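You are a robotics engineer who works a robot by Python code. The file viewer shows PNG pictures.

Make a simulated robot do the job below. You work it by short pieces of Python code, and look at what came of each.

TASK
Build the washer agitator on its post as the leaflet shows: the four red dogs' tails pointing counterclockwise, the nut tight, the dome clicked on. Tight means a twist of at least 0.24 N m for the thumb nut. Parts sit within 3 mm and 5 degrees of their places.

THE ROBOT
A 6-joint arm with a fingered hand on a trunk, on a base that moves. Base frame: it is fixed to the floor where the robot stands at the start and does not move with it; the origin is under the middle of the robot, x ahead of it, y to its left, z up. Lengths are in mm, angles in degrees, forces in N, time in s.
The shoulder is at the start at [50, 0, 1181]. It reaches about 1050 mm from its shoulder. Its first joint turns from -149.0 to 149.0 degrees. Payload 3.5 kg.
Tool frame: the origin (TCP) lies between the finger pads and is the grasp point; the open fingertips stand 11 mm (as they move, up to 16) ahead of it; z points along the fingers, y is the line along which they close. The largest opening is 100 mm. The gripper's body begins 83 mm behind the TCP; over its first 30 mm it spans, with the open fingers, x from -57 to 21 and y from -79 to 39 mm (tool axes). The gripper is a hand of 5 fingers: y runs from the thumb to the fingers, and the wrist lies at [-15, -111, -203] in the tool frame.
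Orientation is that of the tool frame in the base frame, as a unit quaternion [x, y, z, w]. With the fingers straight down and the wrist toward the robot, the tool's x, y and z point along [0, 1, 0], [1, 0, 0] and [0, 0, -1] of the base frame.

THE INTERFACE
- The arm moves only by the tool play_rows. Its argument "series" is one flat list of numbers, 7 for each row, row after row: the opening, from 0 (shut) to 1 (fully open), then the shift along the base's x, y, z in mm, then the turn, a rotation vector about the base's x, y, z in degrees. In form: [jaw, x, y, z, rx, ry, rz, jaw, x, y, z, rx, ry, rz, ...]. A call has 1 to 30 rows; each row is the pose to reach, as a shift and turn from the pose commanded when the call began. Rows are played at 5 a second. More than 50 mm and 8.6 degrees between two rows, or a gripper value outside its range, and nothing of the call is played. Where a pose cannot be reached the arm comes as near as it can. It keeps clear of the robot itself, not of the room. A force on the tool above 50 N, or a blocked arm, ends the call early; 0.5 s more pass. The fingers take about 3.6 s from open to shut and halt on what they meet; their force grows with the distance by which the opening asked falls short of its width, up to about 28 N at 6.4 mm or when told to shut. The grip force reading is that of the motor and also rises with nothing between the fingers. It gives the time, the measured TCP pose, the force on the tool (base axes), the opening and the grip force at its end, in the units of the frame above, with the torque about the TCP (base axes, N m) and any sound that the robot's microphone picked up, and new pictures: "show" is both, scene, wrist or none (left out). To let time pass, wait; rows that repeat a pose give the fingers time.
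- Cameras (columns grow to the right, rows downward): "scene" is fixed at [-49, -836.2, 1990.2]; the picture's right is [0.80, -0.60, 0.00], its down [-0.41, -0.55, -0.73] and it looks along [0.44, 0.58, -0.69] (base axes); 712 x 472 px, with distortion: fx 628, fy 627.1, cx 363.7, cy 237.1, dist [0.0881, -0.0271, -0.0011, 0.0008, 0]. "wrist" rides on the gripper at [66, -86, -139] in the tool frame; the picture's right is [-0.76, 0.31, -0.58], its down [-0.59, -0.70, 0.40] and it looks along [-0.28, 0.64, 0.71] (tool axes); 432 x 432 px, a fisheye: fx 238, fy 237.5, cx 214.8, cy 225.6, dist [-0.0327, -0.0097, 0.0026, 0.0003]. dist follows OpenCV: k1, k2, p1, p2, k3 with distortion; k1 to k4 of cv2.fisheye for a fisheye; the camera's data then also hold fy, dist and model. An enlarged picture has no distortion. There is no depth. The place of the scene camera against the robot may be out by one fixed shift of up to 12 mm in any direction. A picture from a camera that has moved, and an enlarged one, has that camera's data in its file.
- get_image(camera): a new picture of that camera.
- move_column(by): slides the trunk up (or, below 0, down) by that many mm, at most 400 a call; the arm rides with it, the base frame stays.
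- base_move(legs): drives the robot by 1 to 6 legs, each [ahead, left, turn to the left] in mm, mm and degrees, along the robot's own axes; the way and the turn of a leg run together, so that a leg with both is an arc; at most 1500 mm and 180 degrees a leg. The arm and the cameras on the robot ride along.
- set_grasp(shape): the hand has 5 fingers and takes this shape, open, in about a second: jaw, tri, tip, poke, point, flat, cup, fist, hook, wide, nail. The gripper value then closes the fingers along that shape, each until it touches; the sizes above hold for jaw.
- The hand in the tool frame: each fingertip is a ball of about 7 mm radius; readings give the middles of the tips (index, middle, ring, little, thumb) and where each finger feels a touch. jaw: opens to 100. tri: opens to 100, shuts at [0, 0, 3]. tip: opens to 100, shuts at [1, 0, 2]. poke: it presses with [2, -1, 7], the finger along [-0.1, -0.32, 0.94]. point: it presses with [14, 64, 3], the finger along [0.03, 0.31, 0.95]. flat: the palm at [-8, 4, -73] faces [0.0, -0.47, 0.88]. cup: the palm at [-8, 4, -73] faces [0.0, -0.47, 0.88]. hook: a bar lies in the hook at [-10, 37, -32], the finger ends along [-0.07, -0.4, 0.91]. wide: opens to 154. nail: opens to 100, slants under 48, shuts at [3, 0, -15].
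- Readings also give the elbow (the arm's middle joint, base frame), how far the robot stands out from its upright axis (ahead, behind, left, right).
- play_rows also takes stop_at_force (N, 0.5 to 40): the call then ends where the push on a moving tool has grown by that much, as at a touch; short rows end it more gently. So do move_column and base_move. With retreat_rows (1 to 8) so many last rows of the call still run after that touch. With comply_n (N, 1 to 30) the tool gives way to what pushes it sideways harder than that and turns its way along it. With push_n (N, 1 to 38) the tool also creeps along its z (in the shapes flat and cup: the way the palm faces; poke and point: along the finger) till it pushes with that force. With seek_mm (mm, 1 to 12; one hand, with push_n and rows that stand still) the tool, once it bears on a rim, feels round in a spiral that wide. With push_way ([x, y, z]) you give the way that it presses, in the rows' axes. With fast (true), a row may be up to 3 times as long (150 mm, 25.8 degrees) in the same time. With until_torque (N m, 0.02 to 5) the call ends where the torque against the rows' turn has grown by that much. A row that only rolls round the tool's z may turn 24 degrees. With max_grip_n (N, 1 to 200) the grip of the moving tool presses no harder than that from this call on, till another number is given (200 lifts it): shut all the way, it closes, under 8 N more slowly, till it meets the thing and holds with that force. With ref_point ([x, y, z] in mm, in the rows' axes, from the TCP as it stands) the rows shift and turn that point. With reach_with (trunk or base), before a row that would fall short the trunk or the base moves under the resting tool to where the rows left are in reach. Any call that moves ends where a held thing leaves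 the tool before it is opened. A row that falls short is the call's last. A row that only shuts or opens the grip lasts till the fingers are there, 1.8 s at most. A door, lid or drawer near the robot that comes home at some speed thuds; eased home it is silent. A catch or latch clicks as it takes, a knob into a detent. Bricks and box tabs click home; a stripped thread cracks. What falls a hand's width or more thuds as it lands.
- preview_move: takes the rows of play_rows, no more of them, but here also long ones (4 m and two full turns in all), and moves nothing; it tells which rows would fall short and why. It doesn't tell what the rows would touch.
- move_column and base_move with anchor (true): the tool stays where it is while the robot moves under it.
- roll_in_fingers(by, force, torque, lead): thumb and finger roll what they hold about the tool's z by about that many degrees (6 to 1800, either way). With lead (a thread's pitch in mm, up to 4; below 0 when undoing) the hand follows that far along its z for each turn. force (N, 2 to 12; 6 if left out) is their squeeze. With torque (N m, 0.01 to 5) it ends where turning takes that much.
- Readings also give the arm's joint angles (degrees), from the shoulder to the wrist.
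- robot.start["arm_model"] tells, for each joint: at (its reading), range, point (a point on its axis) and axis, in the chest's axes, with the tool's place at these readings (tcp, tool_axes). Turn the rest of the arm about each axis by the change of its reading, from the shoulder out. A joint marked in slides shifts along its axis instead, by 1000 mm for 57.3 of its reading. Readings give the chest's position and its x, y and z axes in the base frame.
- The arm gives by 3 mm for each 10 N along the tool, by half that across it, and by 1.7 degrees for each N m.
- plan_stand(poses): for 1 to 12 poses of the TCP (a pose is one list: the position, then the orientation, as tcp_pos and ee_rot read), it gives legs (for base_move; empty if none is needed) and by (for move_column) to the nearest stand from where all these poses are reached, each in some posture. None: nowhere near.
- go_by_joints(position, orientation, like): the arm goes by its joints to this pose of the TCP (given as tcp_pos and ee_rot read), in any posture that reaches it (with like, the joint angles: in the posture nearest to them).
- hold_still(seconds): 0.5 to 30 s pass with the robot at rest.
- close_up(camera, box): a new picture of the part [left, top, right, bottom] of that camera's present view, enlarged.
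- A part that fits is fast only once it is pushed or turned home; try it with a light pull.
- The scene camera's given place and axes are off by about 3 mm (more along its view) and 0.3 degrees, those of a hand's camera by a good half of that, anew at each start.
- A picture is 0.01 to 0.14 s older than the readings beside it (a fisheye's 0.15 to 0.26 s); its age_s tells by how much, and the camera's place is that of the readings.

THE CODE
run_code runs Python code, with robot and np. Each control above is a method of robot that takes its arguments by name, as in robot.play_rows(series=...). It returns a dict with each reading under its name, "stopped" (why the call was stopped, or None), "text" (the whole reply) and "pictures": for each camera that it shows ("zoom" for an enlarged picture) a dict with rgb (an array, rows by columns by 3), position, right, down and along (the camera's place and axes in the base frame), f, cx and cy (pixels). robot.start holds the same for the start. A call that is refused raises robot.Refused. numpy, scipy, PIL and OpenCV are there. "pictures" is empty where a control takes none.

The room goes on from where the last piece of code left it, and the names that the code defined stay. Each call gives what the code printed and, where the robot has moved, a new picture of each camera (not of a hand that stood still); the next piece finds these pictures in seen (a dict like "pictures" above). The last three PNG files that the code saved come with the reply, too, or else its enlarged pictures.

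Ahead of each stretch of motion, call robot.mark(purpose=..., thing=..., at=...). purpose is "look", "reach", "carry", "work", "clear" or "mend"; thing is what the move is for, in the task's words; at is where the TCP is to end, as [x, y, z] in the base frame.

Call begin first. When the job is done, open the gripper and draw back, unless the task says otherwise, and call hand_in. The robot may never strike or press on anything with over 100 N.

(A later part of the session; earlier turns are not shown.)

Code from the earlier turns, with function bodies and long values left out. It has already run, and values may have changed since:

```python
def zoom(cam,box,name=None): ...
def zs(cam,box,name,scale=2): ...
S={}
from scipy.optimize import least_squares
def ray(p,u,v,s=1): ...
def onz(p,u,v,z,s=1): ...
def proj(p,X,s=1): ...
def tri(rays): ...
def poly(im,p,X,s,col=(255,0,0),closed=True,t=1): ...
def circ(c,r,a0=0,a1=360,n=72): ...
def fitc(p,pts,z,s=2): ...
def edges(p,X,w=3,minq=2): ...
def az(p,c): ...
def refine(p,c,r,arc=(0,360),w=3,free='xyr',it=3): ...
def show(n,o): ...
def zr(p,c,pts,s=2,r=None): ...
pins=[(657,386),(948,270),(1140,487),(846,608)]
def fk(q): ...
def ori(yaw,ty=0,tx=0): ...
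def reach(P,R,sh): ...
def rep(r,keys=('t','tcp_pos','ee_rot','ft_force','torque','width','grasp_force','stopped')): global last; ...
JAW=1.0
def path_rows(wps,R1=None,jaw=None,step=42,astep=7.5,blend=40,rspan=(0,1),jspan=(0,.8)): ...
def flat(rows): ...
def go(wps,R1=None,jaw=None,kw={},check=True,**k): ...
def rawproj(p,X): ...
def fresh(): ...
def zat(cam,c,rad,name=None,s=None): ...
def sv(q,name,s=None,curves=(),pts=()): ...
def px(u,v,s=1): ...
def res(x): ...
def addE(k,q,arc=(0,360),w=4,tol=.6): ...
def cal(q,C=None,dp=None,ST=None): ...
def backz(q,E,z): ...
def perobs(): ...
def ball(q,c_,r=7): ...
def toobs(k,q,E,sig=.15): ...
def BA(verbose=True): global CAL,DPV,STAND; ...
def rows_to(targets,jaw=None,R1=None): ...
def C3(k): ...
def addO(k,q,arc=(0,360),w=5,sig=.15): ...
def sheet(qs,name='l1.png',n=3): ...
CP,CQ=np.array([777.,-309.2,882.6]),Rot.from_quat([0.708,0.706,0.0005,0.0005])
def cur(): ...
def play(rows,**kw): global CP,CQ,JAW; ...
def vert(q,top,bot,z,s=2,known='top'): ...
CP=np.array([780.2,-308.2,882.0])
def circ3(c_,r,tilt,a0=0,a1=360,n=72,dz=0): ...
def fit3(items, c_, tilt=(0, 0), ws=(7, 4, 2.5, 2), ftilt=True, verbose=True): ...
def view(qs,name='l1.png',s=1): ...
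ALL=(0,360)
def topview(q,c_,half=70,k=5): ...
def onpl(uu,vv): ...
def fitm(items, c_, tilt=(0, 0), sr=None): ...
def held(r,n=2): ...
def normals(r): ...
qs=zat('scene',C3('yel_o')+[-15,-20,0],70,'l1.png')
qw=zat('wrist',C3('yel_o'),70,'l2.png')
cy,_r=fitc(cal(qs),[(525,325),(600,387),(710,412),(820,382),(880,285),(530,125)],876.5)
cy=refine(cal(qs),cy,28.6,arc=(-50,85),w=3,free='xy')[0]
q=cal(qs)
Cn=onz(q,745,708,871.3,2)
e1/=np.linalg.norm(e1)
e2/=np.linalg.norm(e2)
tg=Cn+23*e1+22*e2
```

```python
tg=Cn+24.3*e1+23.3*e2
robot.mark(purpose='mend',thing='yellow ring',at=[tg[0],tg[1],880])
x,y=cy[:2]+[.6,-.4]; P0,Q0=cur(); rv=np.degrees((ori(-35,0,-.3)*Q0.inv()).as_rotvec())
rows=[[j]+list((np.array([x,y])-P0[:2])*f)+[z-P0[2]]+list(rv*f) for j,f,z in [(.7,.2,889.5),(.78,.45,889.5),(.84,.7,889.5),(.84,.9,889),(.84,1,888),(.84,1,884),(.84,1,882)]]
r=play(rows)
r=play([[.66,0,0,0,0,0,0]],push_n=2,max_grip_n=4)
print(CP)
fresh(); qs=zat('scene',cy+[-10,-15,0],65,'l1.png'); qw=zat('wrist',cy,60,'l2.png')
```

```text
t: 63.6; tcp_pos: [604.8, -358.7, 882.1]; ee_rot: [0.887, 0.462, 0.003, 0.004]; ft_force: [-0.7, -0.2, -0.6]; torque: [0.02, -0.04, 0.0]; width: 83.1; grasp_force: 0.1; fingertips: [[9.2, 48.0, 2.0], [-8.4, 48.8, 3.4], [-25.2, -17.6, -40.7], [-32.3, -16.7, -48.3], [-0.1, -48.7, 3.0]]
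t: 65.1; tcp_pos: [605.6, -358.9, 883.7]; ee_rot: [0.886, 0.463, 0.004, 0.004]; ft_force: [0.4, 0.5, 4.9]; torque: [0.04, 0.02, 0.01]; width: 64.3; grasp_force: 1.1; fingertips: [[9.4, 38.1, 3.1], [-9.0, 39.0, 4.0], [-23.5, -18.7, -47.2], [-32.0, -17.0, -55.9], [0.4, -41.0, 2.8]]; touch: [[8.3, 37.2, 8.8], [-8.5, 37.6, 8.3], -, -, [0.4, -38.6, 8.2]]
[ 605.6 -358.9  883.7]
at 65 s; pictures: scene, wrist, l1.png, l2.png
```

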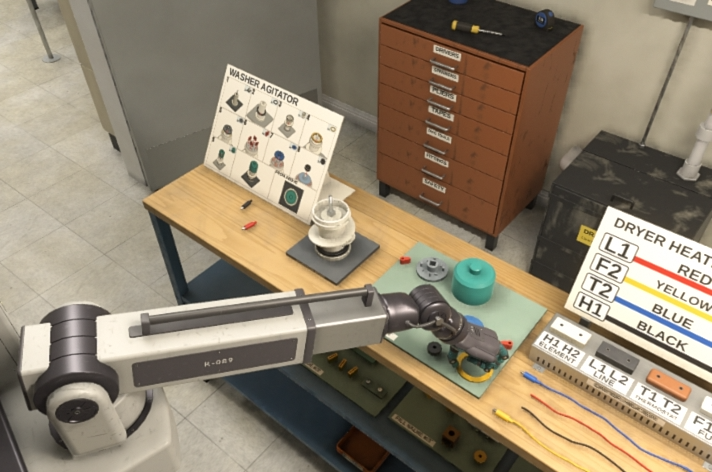

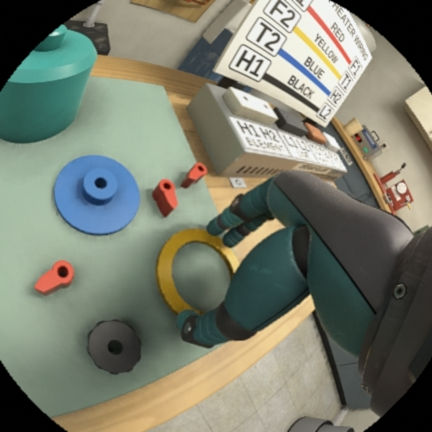

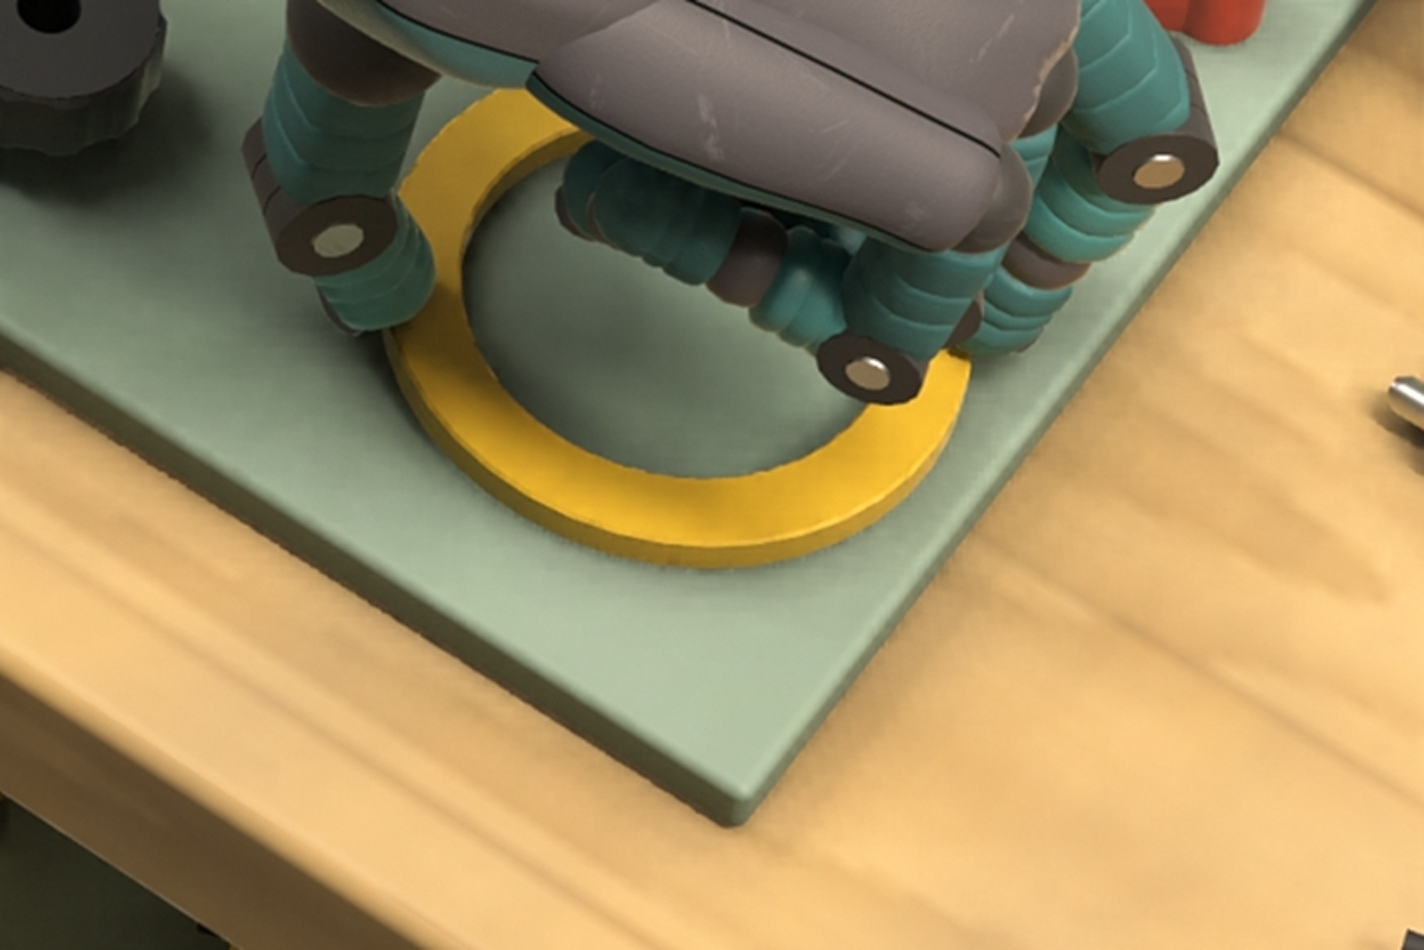

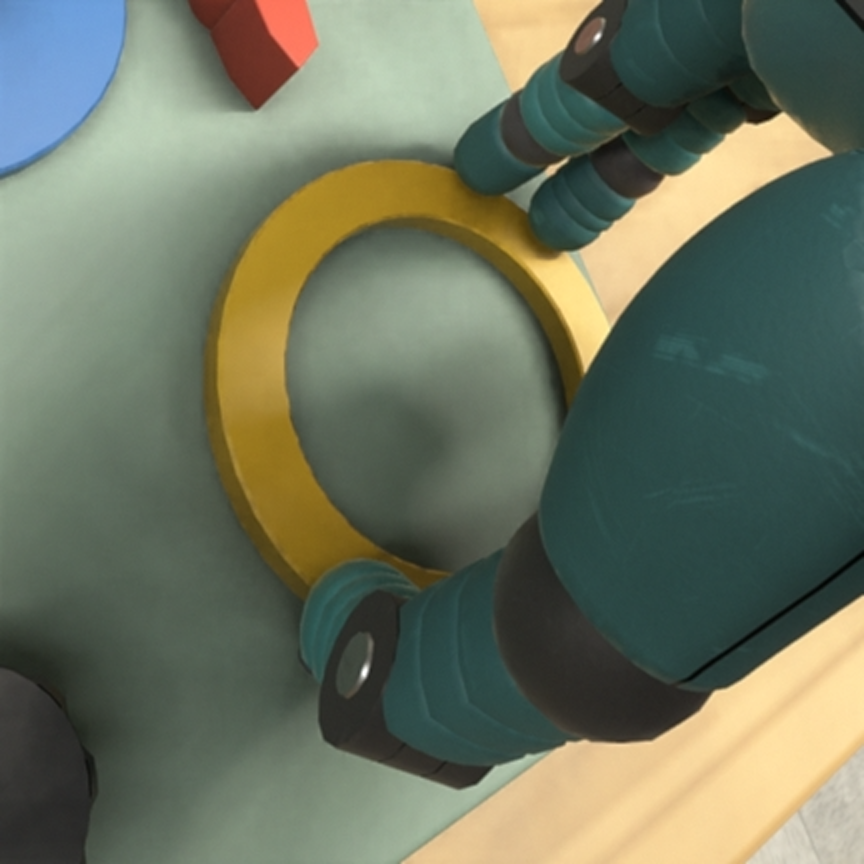

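```python
cy=refine(cal(qs),cy,28.6,arc=(-70,40),w=5,free='xy')[0]; d=tg[:2]-cy[:2]; print(cy,d)
r=play([[JAW,d[0]*f,d[1]*f,0,0,0,0] for f in (.1,.3,.55,.8,.95,1)],push_n=3)
fresh(); qs=zat('scene',tg,65,'l1.png'); qw=zat('wrist',tg,65,'l2.png')
c1=np.r_[tg[:2],876.5]; sv(cal(qs),'l1.png',2,[circ(c1,28.6)]);sv(cal(qw),'l2.png',2,[circ(c1,28.6)]);
```

```text
[ 603.84 -358.99  876.5 ] [-26.94 -29.76]
t: 66.7; tcp_pos: [578.9, -387.4, 883.9]; ee_rot: [0.886, 0.463, 0.005, 0.004]; ft_force: [0.2, 0.6, 4.4]; torque: [-0.01, -0.07, 0.0]; width: 63.2; grasp_force: 0.3; fingertips: [[8.6, 37.0, 4.0], [-9.0, 39.0, 4.0], [-22.6, -16.2, -42.6], [-32.7, -16.0, -49.6], [0.9, -42.3, 2.6]]; touch: [[8.6, 37.1, 8.2], [-8.8, 37.1, 9.4], -, -, [0.1, -38.2, 8.0]]
at 67 s; pictures: scene, wrist, l1.png, l2.png
```

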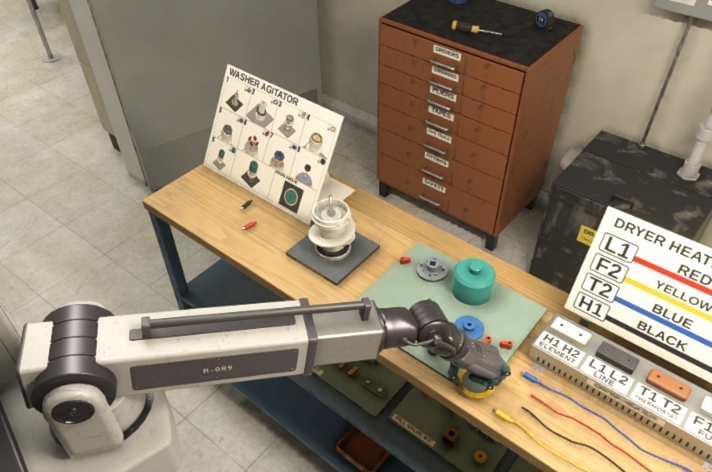

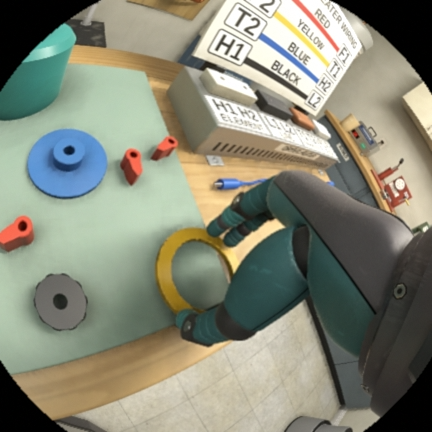

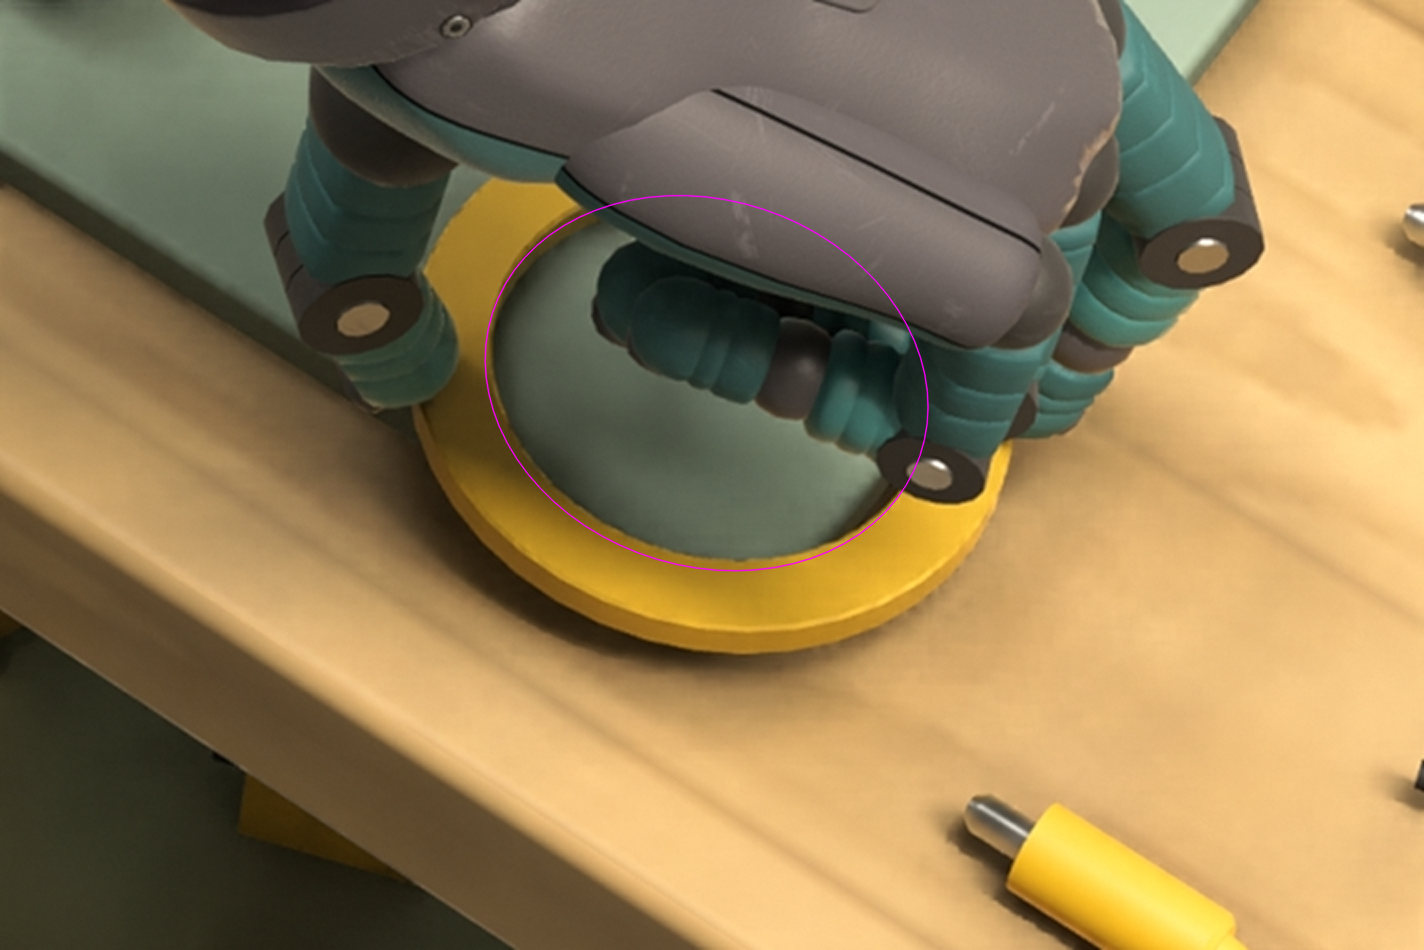

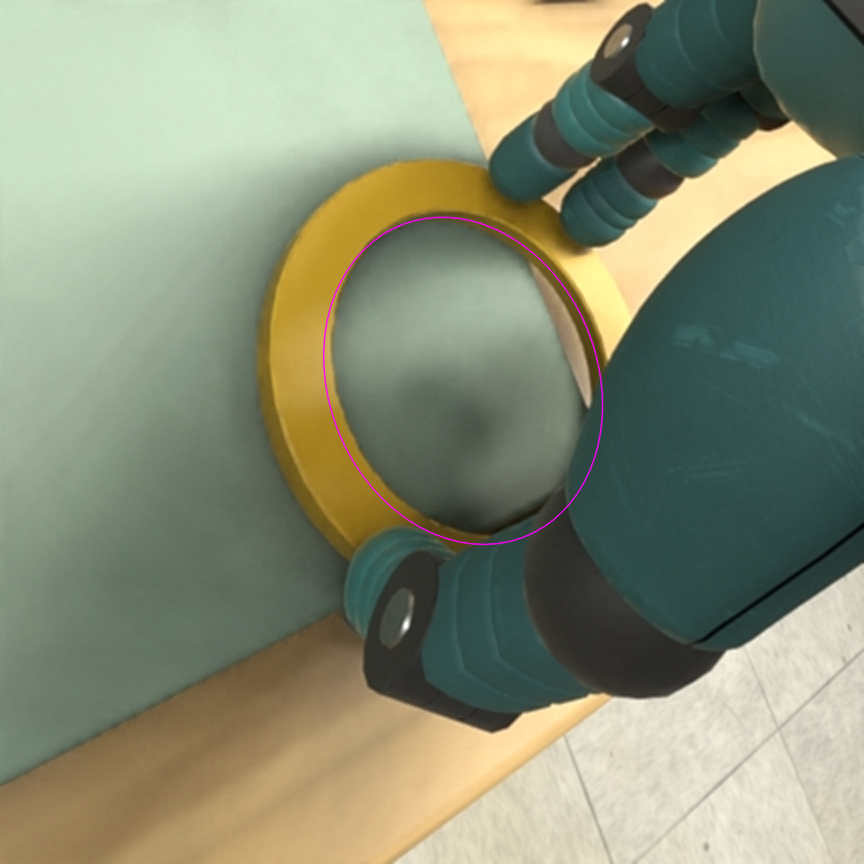

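```python
rv=list(CQ.apply([-.4,0,0]))
r=play([[JAW,-1.5,-1.2,0,0,0,0],[.81,-1.5,-1.2,0,0,0,0],[.81,-1.8,-1.4,-3]+rv,[.81,-1.8,-1.4,-4.3]+rv],stop_at_force=8)
r=play([[.62,0,0,0,0,0,0]],max_grip_n=7)
```

```text
t: 68.5; tcp_pos: [575.8, -389.8, 877.8]; ee_rot: [0.886, 0.463, 0.003, 0.003]; ft_force: [0.5, -1.5, 0.5]; torque: [-0.02, -0.01, 0.02]; width: 76.6; grasp_force: 0.1; fingertips: [[8.4, 47.8, 2.2], [-9.0, 47.9, 3.6], [-23.6, -15.9, -40.6], [-34.6, -16.1, -48.8], [-0.4, -48.1, 3.2]]
t: 69.8; tcp_pos: [575.8, -389.8, 878.2]; ee_rot: [0.886, 0.463, 0.004, 0.004]; ft_force: [0.4, -1.0, 0.7]; mean force: [0.14, -0.17, 0.38]; torque: [0.0, -0.05, 0.02]; width: 70.4; grasp_force: 6.9; fingertips: [[8.2, 41.2, 3.8], [-9.2, 41.7, 3.9], [-24.2, -18.1, -47.1], [-32.2, -17.8, -56.6], [0.1, -45.3, 3.4]]; touch: [[9.1, 36.0, 4.6], [-7.8, 36.4, 4.4], -, -, [-0.5, -40.0, 3.4]]
at 70 s; pictures: scene, wrist
```

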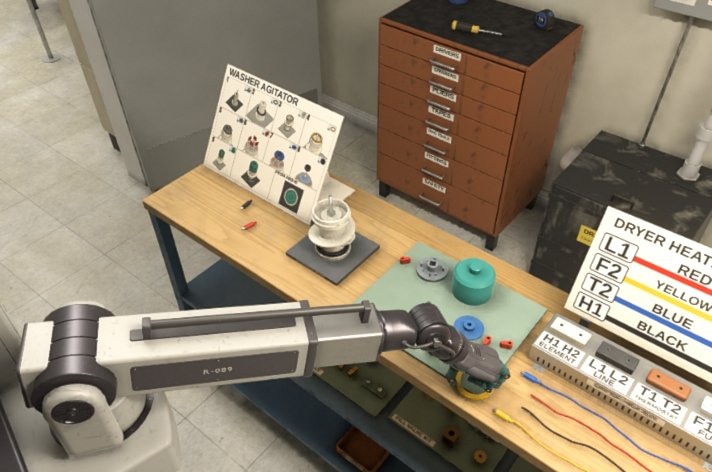

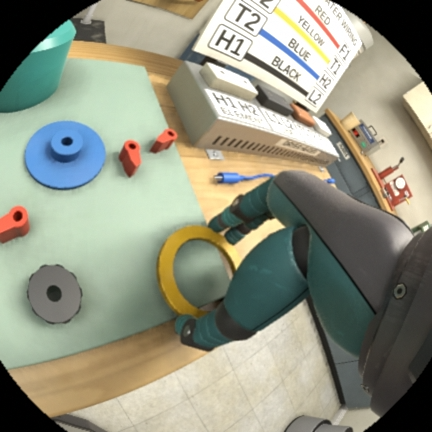

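```python
robot.mark(purpose='carry',thing='yellow ring',at=[571.6,112,1012])
r=play([[JAW,0,0,dz,0,0,0] for dz in (3,9,16)])
if held(r,3) and r['width']>68:
    r=go([[576,-389,1000],[572,20,1085],[571.6,111.9,1078],[571.6,111.9,1019]],ori(0,0,-.5),blend=60,step=36)
    fresh(); qw=zat('wrist',CP-[0,0,10],65); qs=zat('scene',CP-[0,0,10],50)
    cy,ty=fit3([(qw,28.6,0,(60,330)),(qw,39,0,(120,300)),(qs,39,0,(-50,90)),(qs,28.6,0,ALL)],CP-[1.6,0,4]); view([qs],'l1.png',2); view([qw],'l2.png',2)
    print(CP,qw['position']-CQ.apply([66,-86,-139]))
```

```text
t: 70.9; tcp_pos: [578.0, -388.9, 893.1]; ee_rot: [0.887, 0.462, 0.004, 0.003]; ft_force: [-0.3, 0.6, 1.0]; torque: [0.0, -0.01, -0.01]; width: 70.8; grasp_force: 7.3; fingertips: [[8.9, 40.2, 4.1], [-8.6, 40.0, 4.2], [-23.6, -19.9, -54.6], [-31.9, -17.1, -62.6], [-0.3, -45.8, 3.5]]; touch: [[9.1, 35.6, 4.5], [-8.1, 34.4, 3.9], -, -, [0.4, -40.3, 2.2]]
t: 76.1; tcp_pos: [570.4, 111.3, 1018.2]; ee_rot: [0.707, 0.707, -0.001, 0.003]; ft_force: [0.5, -0.1, -0.8]; torque: [-0.02, -0.03, 0.0]; width: 70.4; grasp_force: 7.1; fingertips: [[9.3, 41.8, 3.7], [-8.6, 40.0, 4.2], [-23.5, -19.9, -54.2], [-31.6, -18.0, -62.0], [1.3, -44.4, 2.9]]; touch: [[9.8, 36.2, 4.4], [-8.1, 35.1, 3.6], -, -, [0.1, -39.9, 3.5]]
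c [ 569.93  111.68 1015.66] tilt [-0.6   0.76] dr [ 1.08  1.29  0.05 -0.07] med 0.09
[ 571.3   111.75 1018.8 ] [ 571.51  112.9  1020.82]
at 76 s; pictures: scene, wrist, l1.png, l2.png
```

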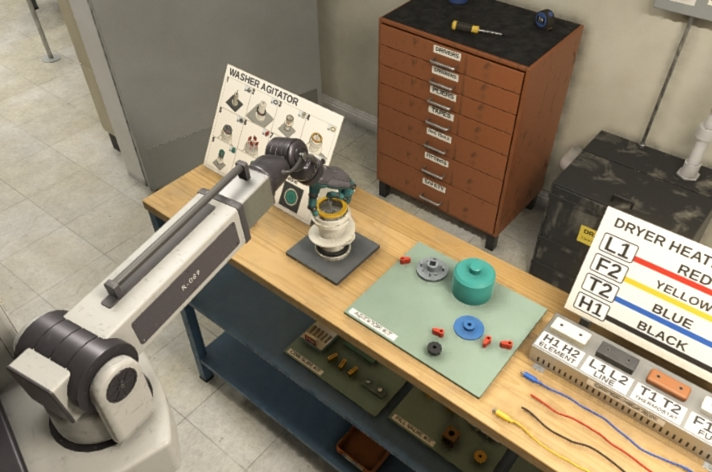

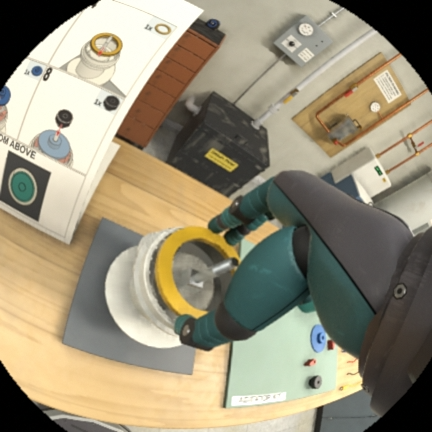

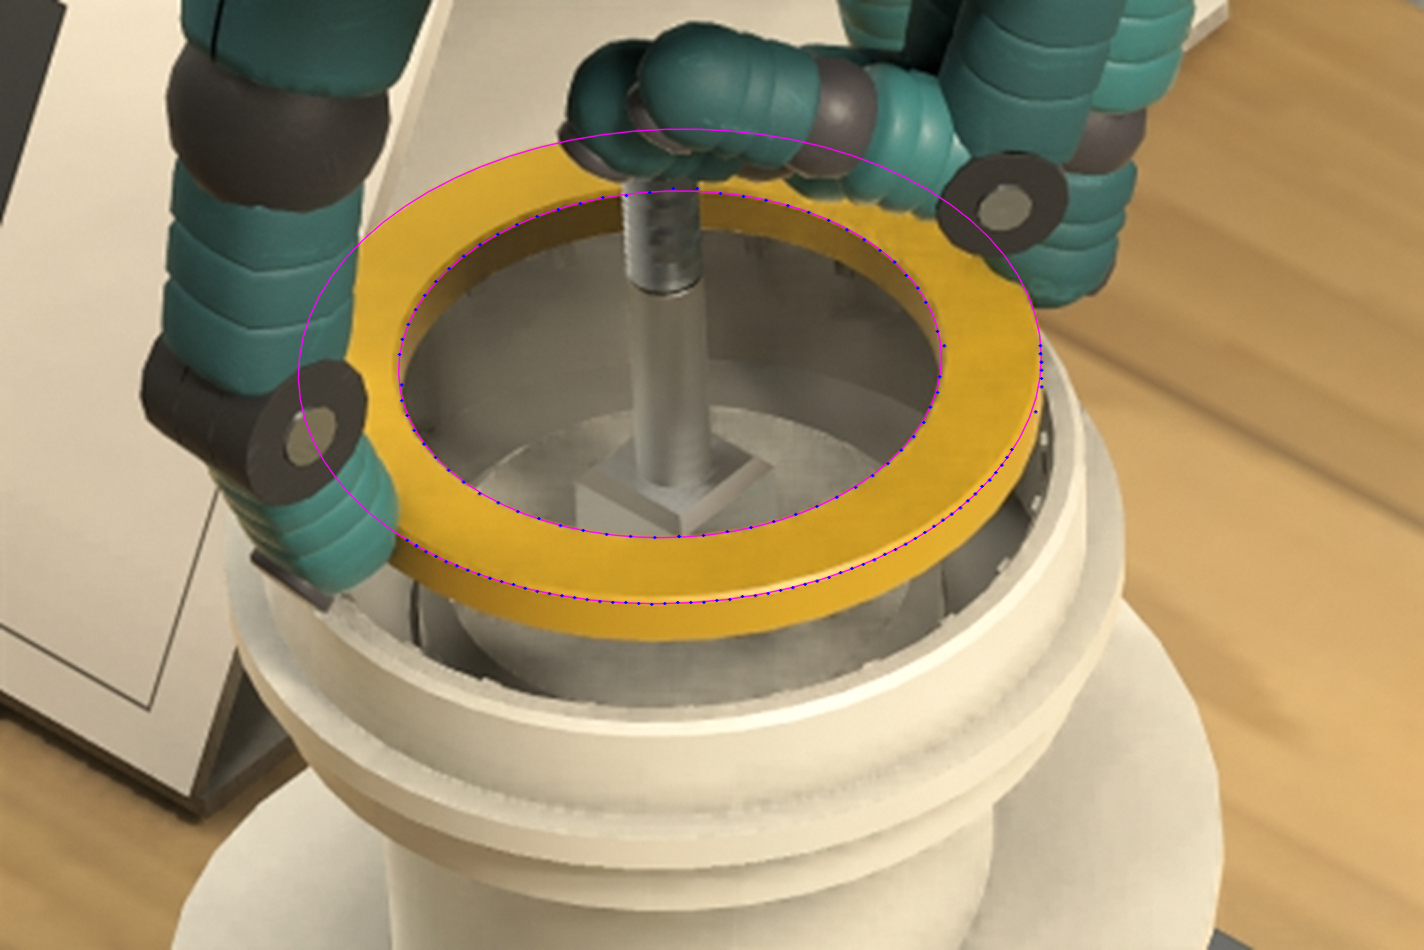

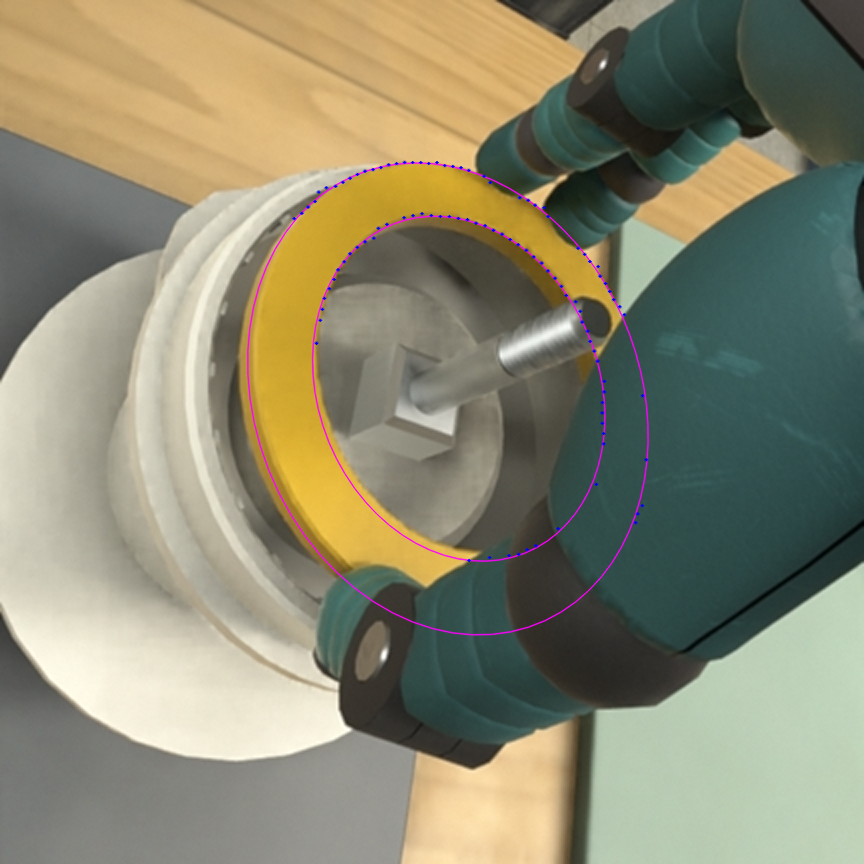

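```python
def reg(q,points=(),circles=(),others=(),s=2):
    base=q.setdefault('pos0',np.array(q['position'],float)); prior=.5*(base+CP+CQ.apply([66,-86,-139]))
    def res(x):
        qq=cal(dict(q,position=x)); out=[(x-prior)/1.0*.2]
        for X,uv in points:
            o_,d=ray(qq,*uv,s); out.append(np.cross(np.array(X)-o_,d))
        for c_,r,pts in circles: out.append([np.linalg.norm(onz(qq,*a,c_[2],s)[:2]-c_[:2])-r for a in pts])
        return np.concatenate(out)
    o=least_squares(res,prior); print('reg shift',o.x-base,'tcp',o.x-CQ.apply([66,-86,-139]),'res',o.fun[3:])
    for k in (q,)+tuple(others): k['position']=o.x
    return o.x-CQ.apply([66,-86,-139])
PC=np.array([570.0,111.9]); q=cal(S['posttop']); c_=np.r_[PC,900]
zt=zr(q,c_,[(369,640),(480,790),(660,829),(860,770),(948,630)]); zst=zr(q,c_,[(596,96),(631,74),(666,96),(631,119)]); print(zt,zst)
STUD=np.r_[PC,zst[0]]
AR=refine(cal(S['aug2']),[570,111.9,1002.2],44.1,free='xyr',w=3); print(AR[:3])
reg(qw,[(STUD,(595,317))],[(np.r_[PC,zt[0]],zt[1],[(365,283),(440,311),(488,370),(503,440),(490,505),(462,543)])])
cy,ty=fitm([(qw,28.6,0,[(316,345),(345,258),(420,214),(510,242),(570,297),(604,400),(597,480),(520,553),(420,532),(350,468),(324,405)],.3),(qs,28.6,0,[(399,365),(450,268),(580,203),(780,203),(890,254),(941,350),(890,462),(665,537),(480,493)],.3)],cy)
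```

```text
[987.75  24.94] [1047.93    2.95]
(array([ 569.63,  112.08, 1002.2 ]), np.float64(43.99632086747645), np.float64(0.07151377195891229))
reg shift [ 2.87 -1.   -5.23] tcp [ 574.37  111.9  1015.6 ] res [ 1.1  -0.02  0.87  0.88 -0.32 -0.16  0.05  0.83  1.21]
c [ 570.79  112.44 1014.78] tilt [-0.89  1.57] dr [0.01 0.19] rms 0.37
at 76 s; pictures: none, as the robot has not moved
```

```python
qz=zat('wrist',[570,112,1015],38,'l1.png',3)
q=cal(S['posttop']); sqp=[(529,542),(661,609),(777,521)]
zsq=least_squares(lambda z:(onz(q,*sqp[0],z[0],2)+onz(q,*sqp[2],z[0],2))[:2]/2-PC,[1000]).x[0]
SQ=np.array([onz(q,*a,zsq,2) for a in sqp]); print(zsq,SQ-np.r_[PC,0],np.degrees(np.arctan2(*(SQ[:,:2]-PC).T[::-1])))
print(zr(q,c_,[(336,680),(450,836),(660,878),(880,820),(984,665)]))
```

```text
999.5511157591151 [[ -9.22   5.31 999.55]
 [ -5.21  -8.68 999.55]
 [  9.28  -5.34 999.55]] [ 150.08 -120.96  -29.94]
[984.57  28.03]
at 76 s; pictures: l1.png
```

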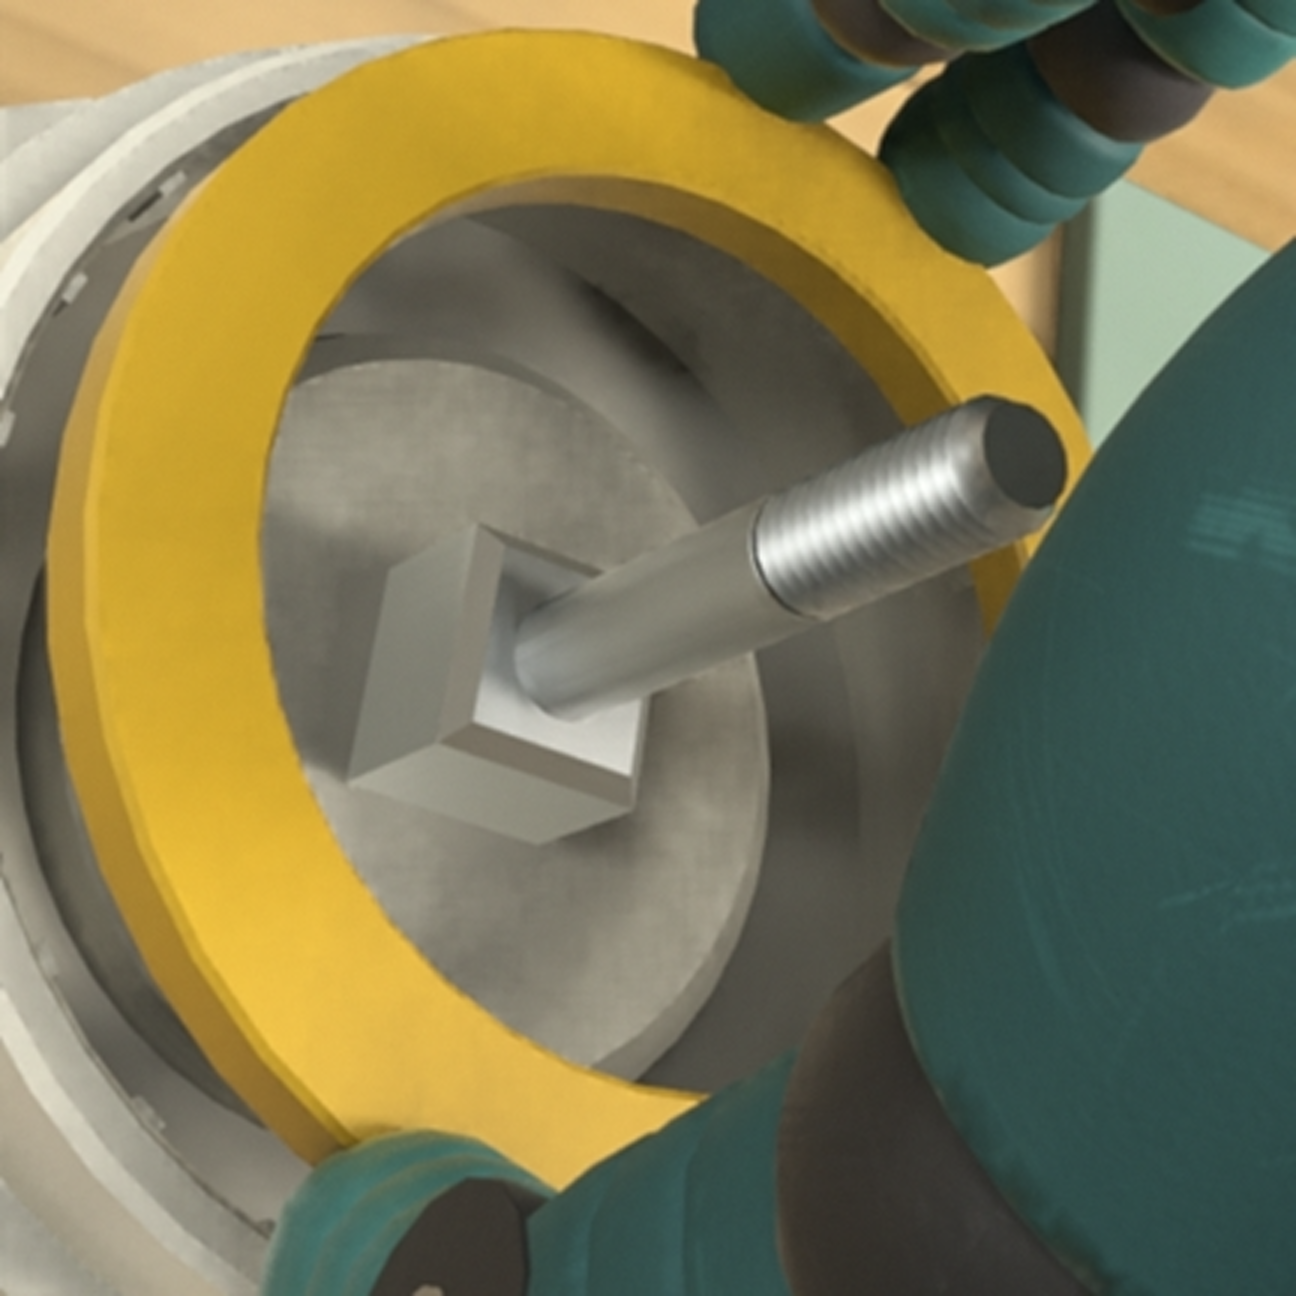

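```python
SQA=14.6
def sqc(a,z): return np.r_[PC+10.6*np.array([np.cos(np.radians(SQA+a)),np.sin(np.radians(SQA+a))]),z]
pts=[(STUD,(1025,453)),(sqc(135,999.55),(440,742)),(sqc(45,999.55),(480,522)),(sqc(225,999.55),(633,808)),(sqc(135,987.75),(349,782)),(sqc(45,987.75),(388,571)),(sqc(225,987.75),(540,843))]
print([ (onz(cal(qz),*uv,X[2],3)-X).round(2) for X,uv in pts])
reg(qz,pts,[(np.r_[PC,987.75],24.94,[(420,358),(560,396),(660,478),(762,690),(745,880),(670,1000),(595,1062)])],others=[qw],s=3)
cy,ty=fitm([(qw,28.6,0,[(316,345),(345,258),(420,214),(510,242),(570,297),(420,532),(350,468),(324,405)],.3),(qs,28.6,0,[(399,365),(450,268),(580,203),(780,203),(890,254),(941,350),(890,462),(665,537),(480,493)],.3)],cy)
```

```text
[array([ 1.34, -0.92,  0.  ]), array([ 0.89, -0.52,  0.  ]), array([ 1.23, -0.54,  0.  ]), array([ 0.68, -0.55,  0.  ]), array([ 0.61, -0.29,  0.  ]), array([ 0.7 , -0.14,  0.  ]), array([ 0.58, -0.51,  0.  ])]
reg shift [ 0.36 -0.49 -2.47] tcp [ 571.87  112.41 1018.35] res [ 0.07  0.16 -0.04 -0.03 -0.06  0.   -0.1  -0.14 -0.01  0.12  0.16 -0.02  0.1   0.11  0.01  0.17  0.21  0.02  0.09  0.18 -0.04  0.04  0.11  0.1
  0.45  0.1  -0.23  0.09]
c [ 570.43  112.47 1014.77] tilt [-1.12  0.85] dr [-0.01  0.15] rms 0.27
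at 76 s; pictures: none, as the robot has not moved
```

```python
CP=np.array([571.7,112.2,1018.4])
r=play([[JAW,-.7,-.3,dz,.5,-.4,0] for dz in (-2.5,-4.2,-5.2,-6.0,-6.6)],stop_at_force=2)
robot.mark(purpose='clear',thing='yellow ring',at=[571,112,1013])
r=play([[.84,0,0,0,0,0,0]])
fresh(); qw=zat('wrist',[570,112,1000],60,'l2.png'); qs=zat('scene',[570,112,1000],50,'l1.png')
```

```text
t: 77.2; tcp_pos: [570.7, 111.1, 1012.7]; ee_rot: [0.708, 0.706, 0.005, 0.002]; ft_force: [-0.6, 0.2, -0.5]; torque: [0.02, 0.01, 0.03]; width: 70.4; grasp_force: 6.6; fingertips: [[9.3, 41.8, 3.7], [-8.6, 40.0, 4.2], [-23.5, -19.9, -54.2], [-31.6, -18.0, -62.0], [1.3, -44.4, 2.9]]; touch: [[8.9, 35.3, 5.5], [-7.5, 35.6, 3.3], -, -, [-0.2, -39.9, 3.6]]
t: 78.7; tcp_pos: [570.1, 111.6, 1012.8]; ee_rot: [0.708, 0.706, 0.005, 0.002]; ft_force: [-0.1, -0.2, 0.4]; mean force: [0.05, -0.08, 0.2]; torque: [0.01, -0.02, -0.01]; width: 85.9; grasp_force: 0.1; fingertips: [[8.8, 48.2, 2.1], [-7.8, 49.2, 4.3], [-24.5, -16.7, -42.1], [-33.0, -16.1, -52.8], [0.0, -49.5, 3.0]]
at 79 s; pictures: scene, wrist, l2.png, l1.png
```

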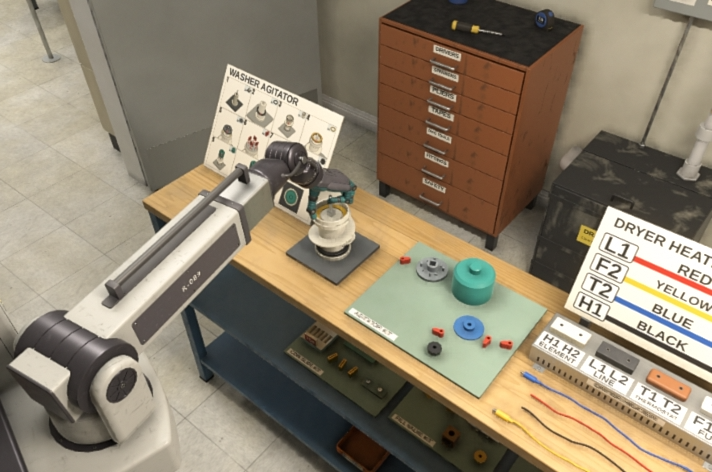

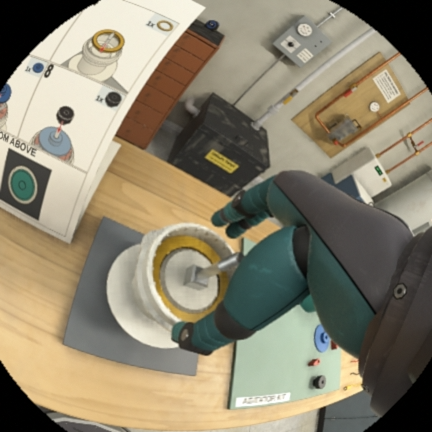

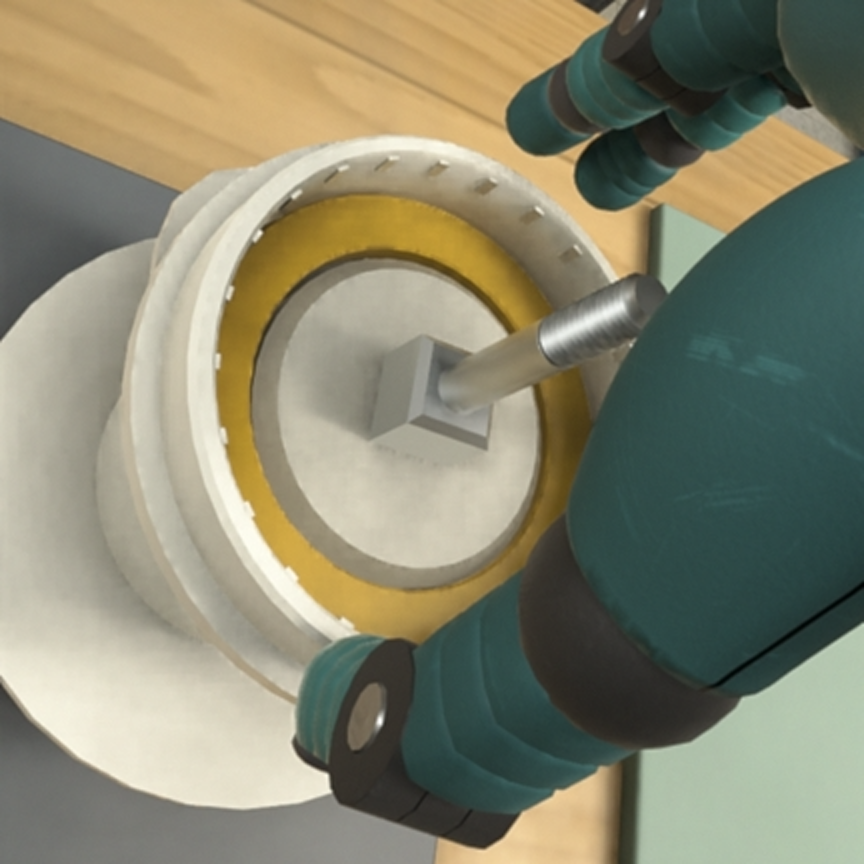

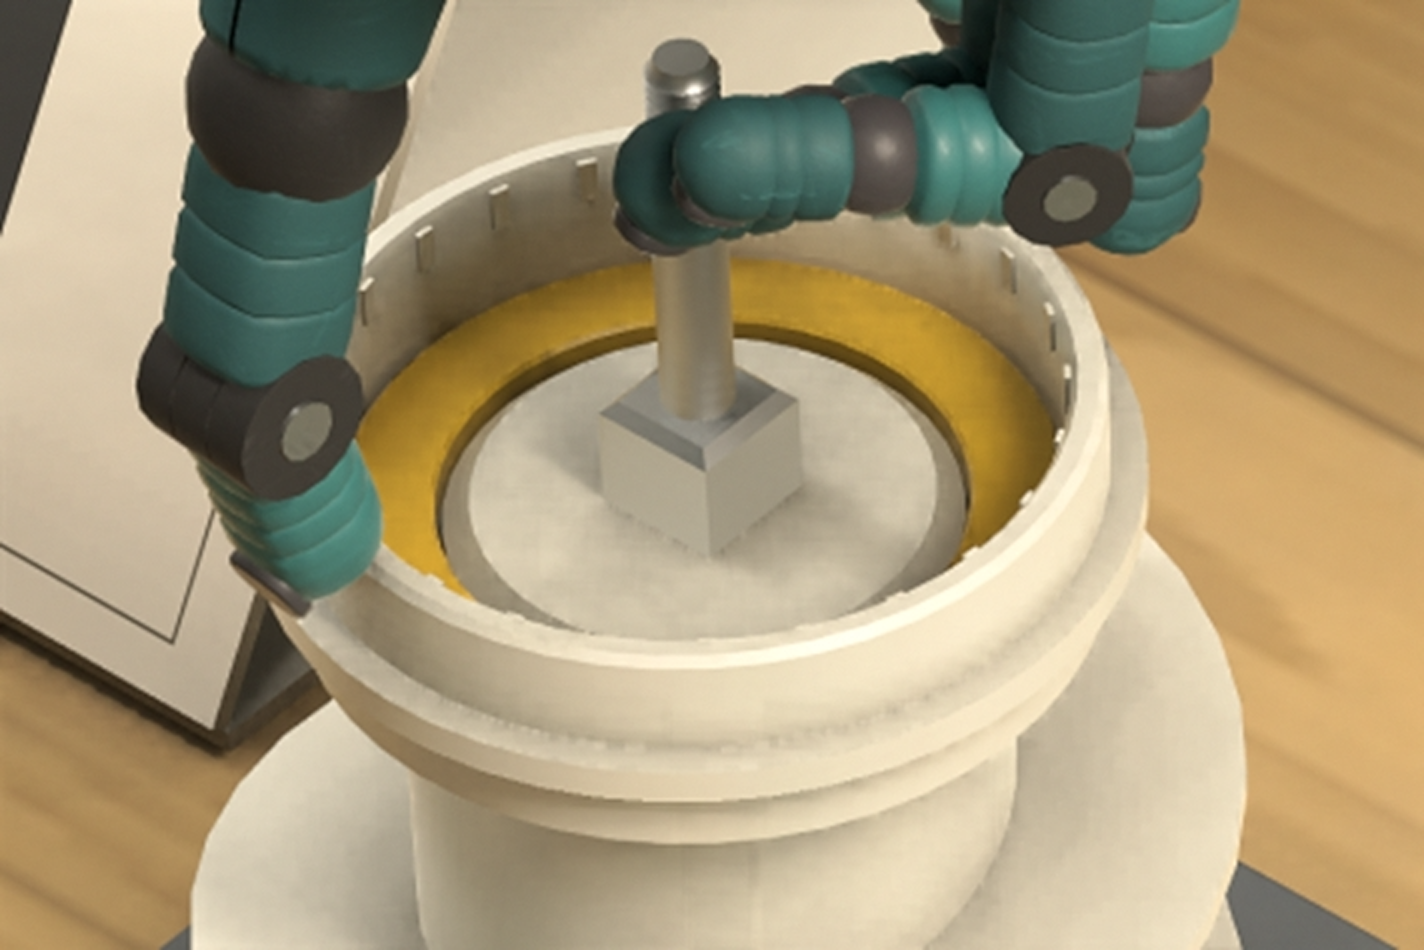

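```python
print(refine(cal(qs),[570,112,986.3],28.6,arc=(90,270),free='z')[:3])
q=cal(S['cam']); cc=C3('cam_o'); o=zr(q,cc,pins); PINR=o[1]; PINZ=o[0]-cc[2]
print(o,[onz(q,*a,o[0],2)-cc for a in pins],zr(q,cc,[(848,342),(987,371),(959,468),(818,439)]),zr(q,cc,[(778,412),(897,498),(1022,422)]))
robot.mark(purpose='reach',thing='grey cam',at=[719,-96,897])
r=go([[570.5,111.5,1090],[690,-55,1060],[719,-96,975],[719,-96,915]],ori(-8.4),jaw=.35,blend=50,rspan=(.2,.8),jspan=(.15,.7))
fresh(); qw=zat('wrist',cc+[0,0,10],55); qs=zat('scene',cc,50)
def camcurves(c_,a): return [circ(c_,38.3),circ(c_+[0,0,16],13.3)]+[circ(c_+[PINR*np.cos(t),PINR*np.sin(t),PINZ],2) for t in np.radians(a+90*np.arange(4))]+[circ(c_+[0,0,16.9],10.95,a+45,a+405,5)]
sv(cal(qw),'l1.png',2,camcurves(cc,36.6)); sv(cal(qs),'l2.png',2,camcurves(cc,36.6)); print(CP,qw['position']-CQ.apply([66,-86,-139]))
```

```text
(array([570.  , 112.  , 987.01]), np.float64(28.6), np.float64(0.05575769374448036))
[892.56  26.94] [array([-15.9 ,  21.89,  12.12]), array([21.63, 15.91, 12.12]), array([ 16.01, -21.75,  12.12]), array([-21.64, -15.92,  12.12])] [897.62  10.97] [896.72  13.35]
t: 81.5; tcp_pos: [718.2, -96.5, 912.7]; ee_rot: [0.757, 0.653, 0.001, 0.001]; ft_force: [0.1, -0.2, -0.1]; torque: [0.01, 0.0, -0.02]; width: 35.8; grasp_force: 0.0; fingertips: [[9.6, 25.2, 4.7], [-8.6, 24.5, 2.8], [-23.5, -15.8, -41.8], [-32.9, -15.8, -48.4], [0.0, -25.8, 3.6]]
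[718.8  -96.13 914.42] [717.22 -97.07 915.46]
at 82 s; pictures: scene, wrist, l1.png, l2.png
```

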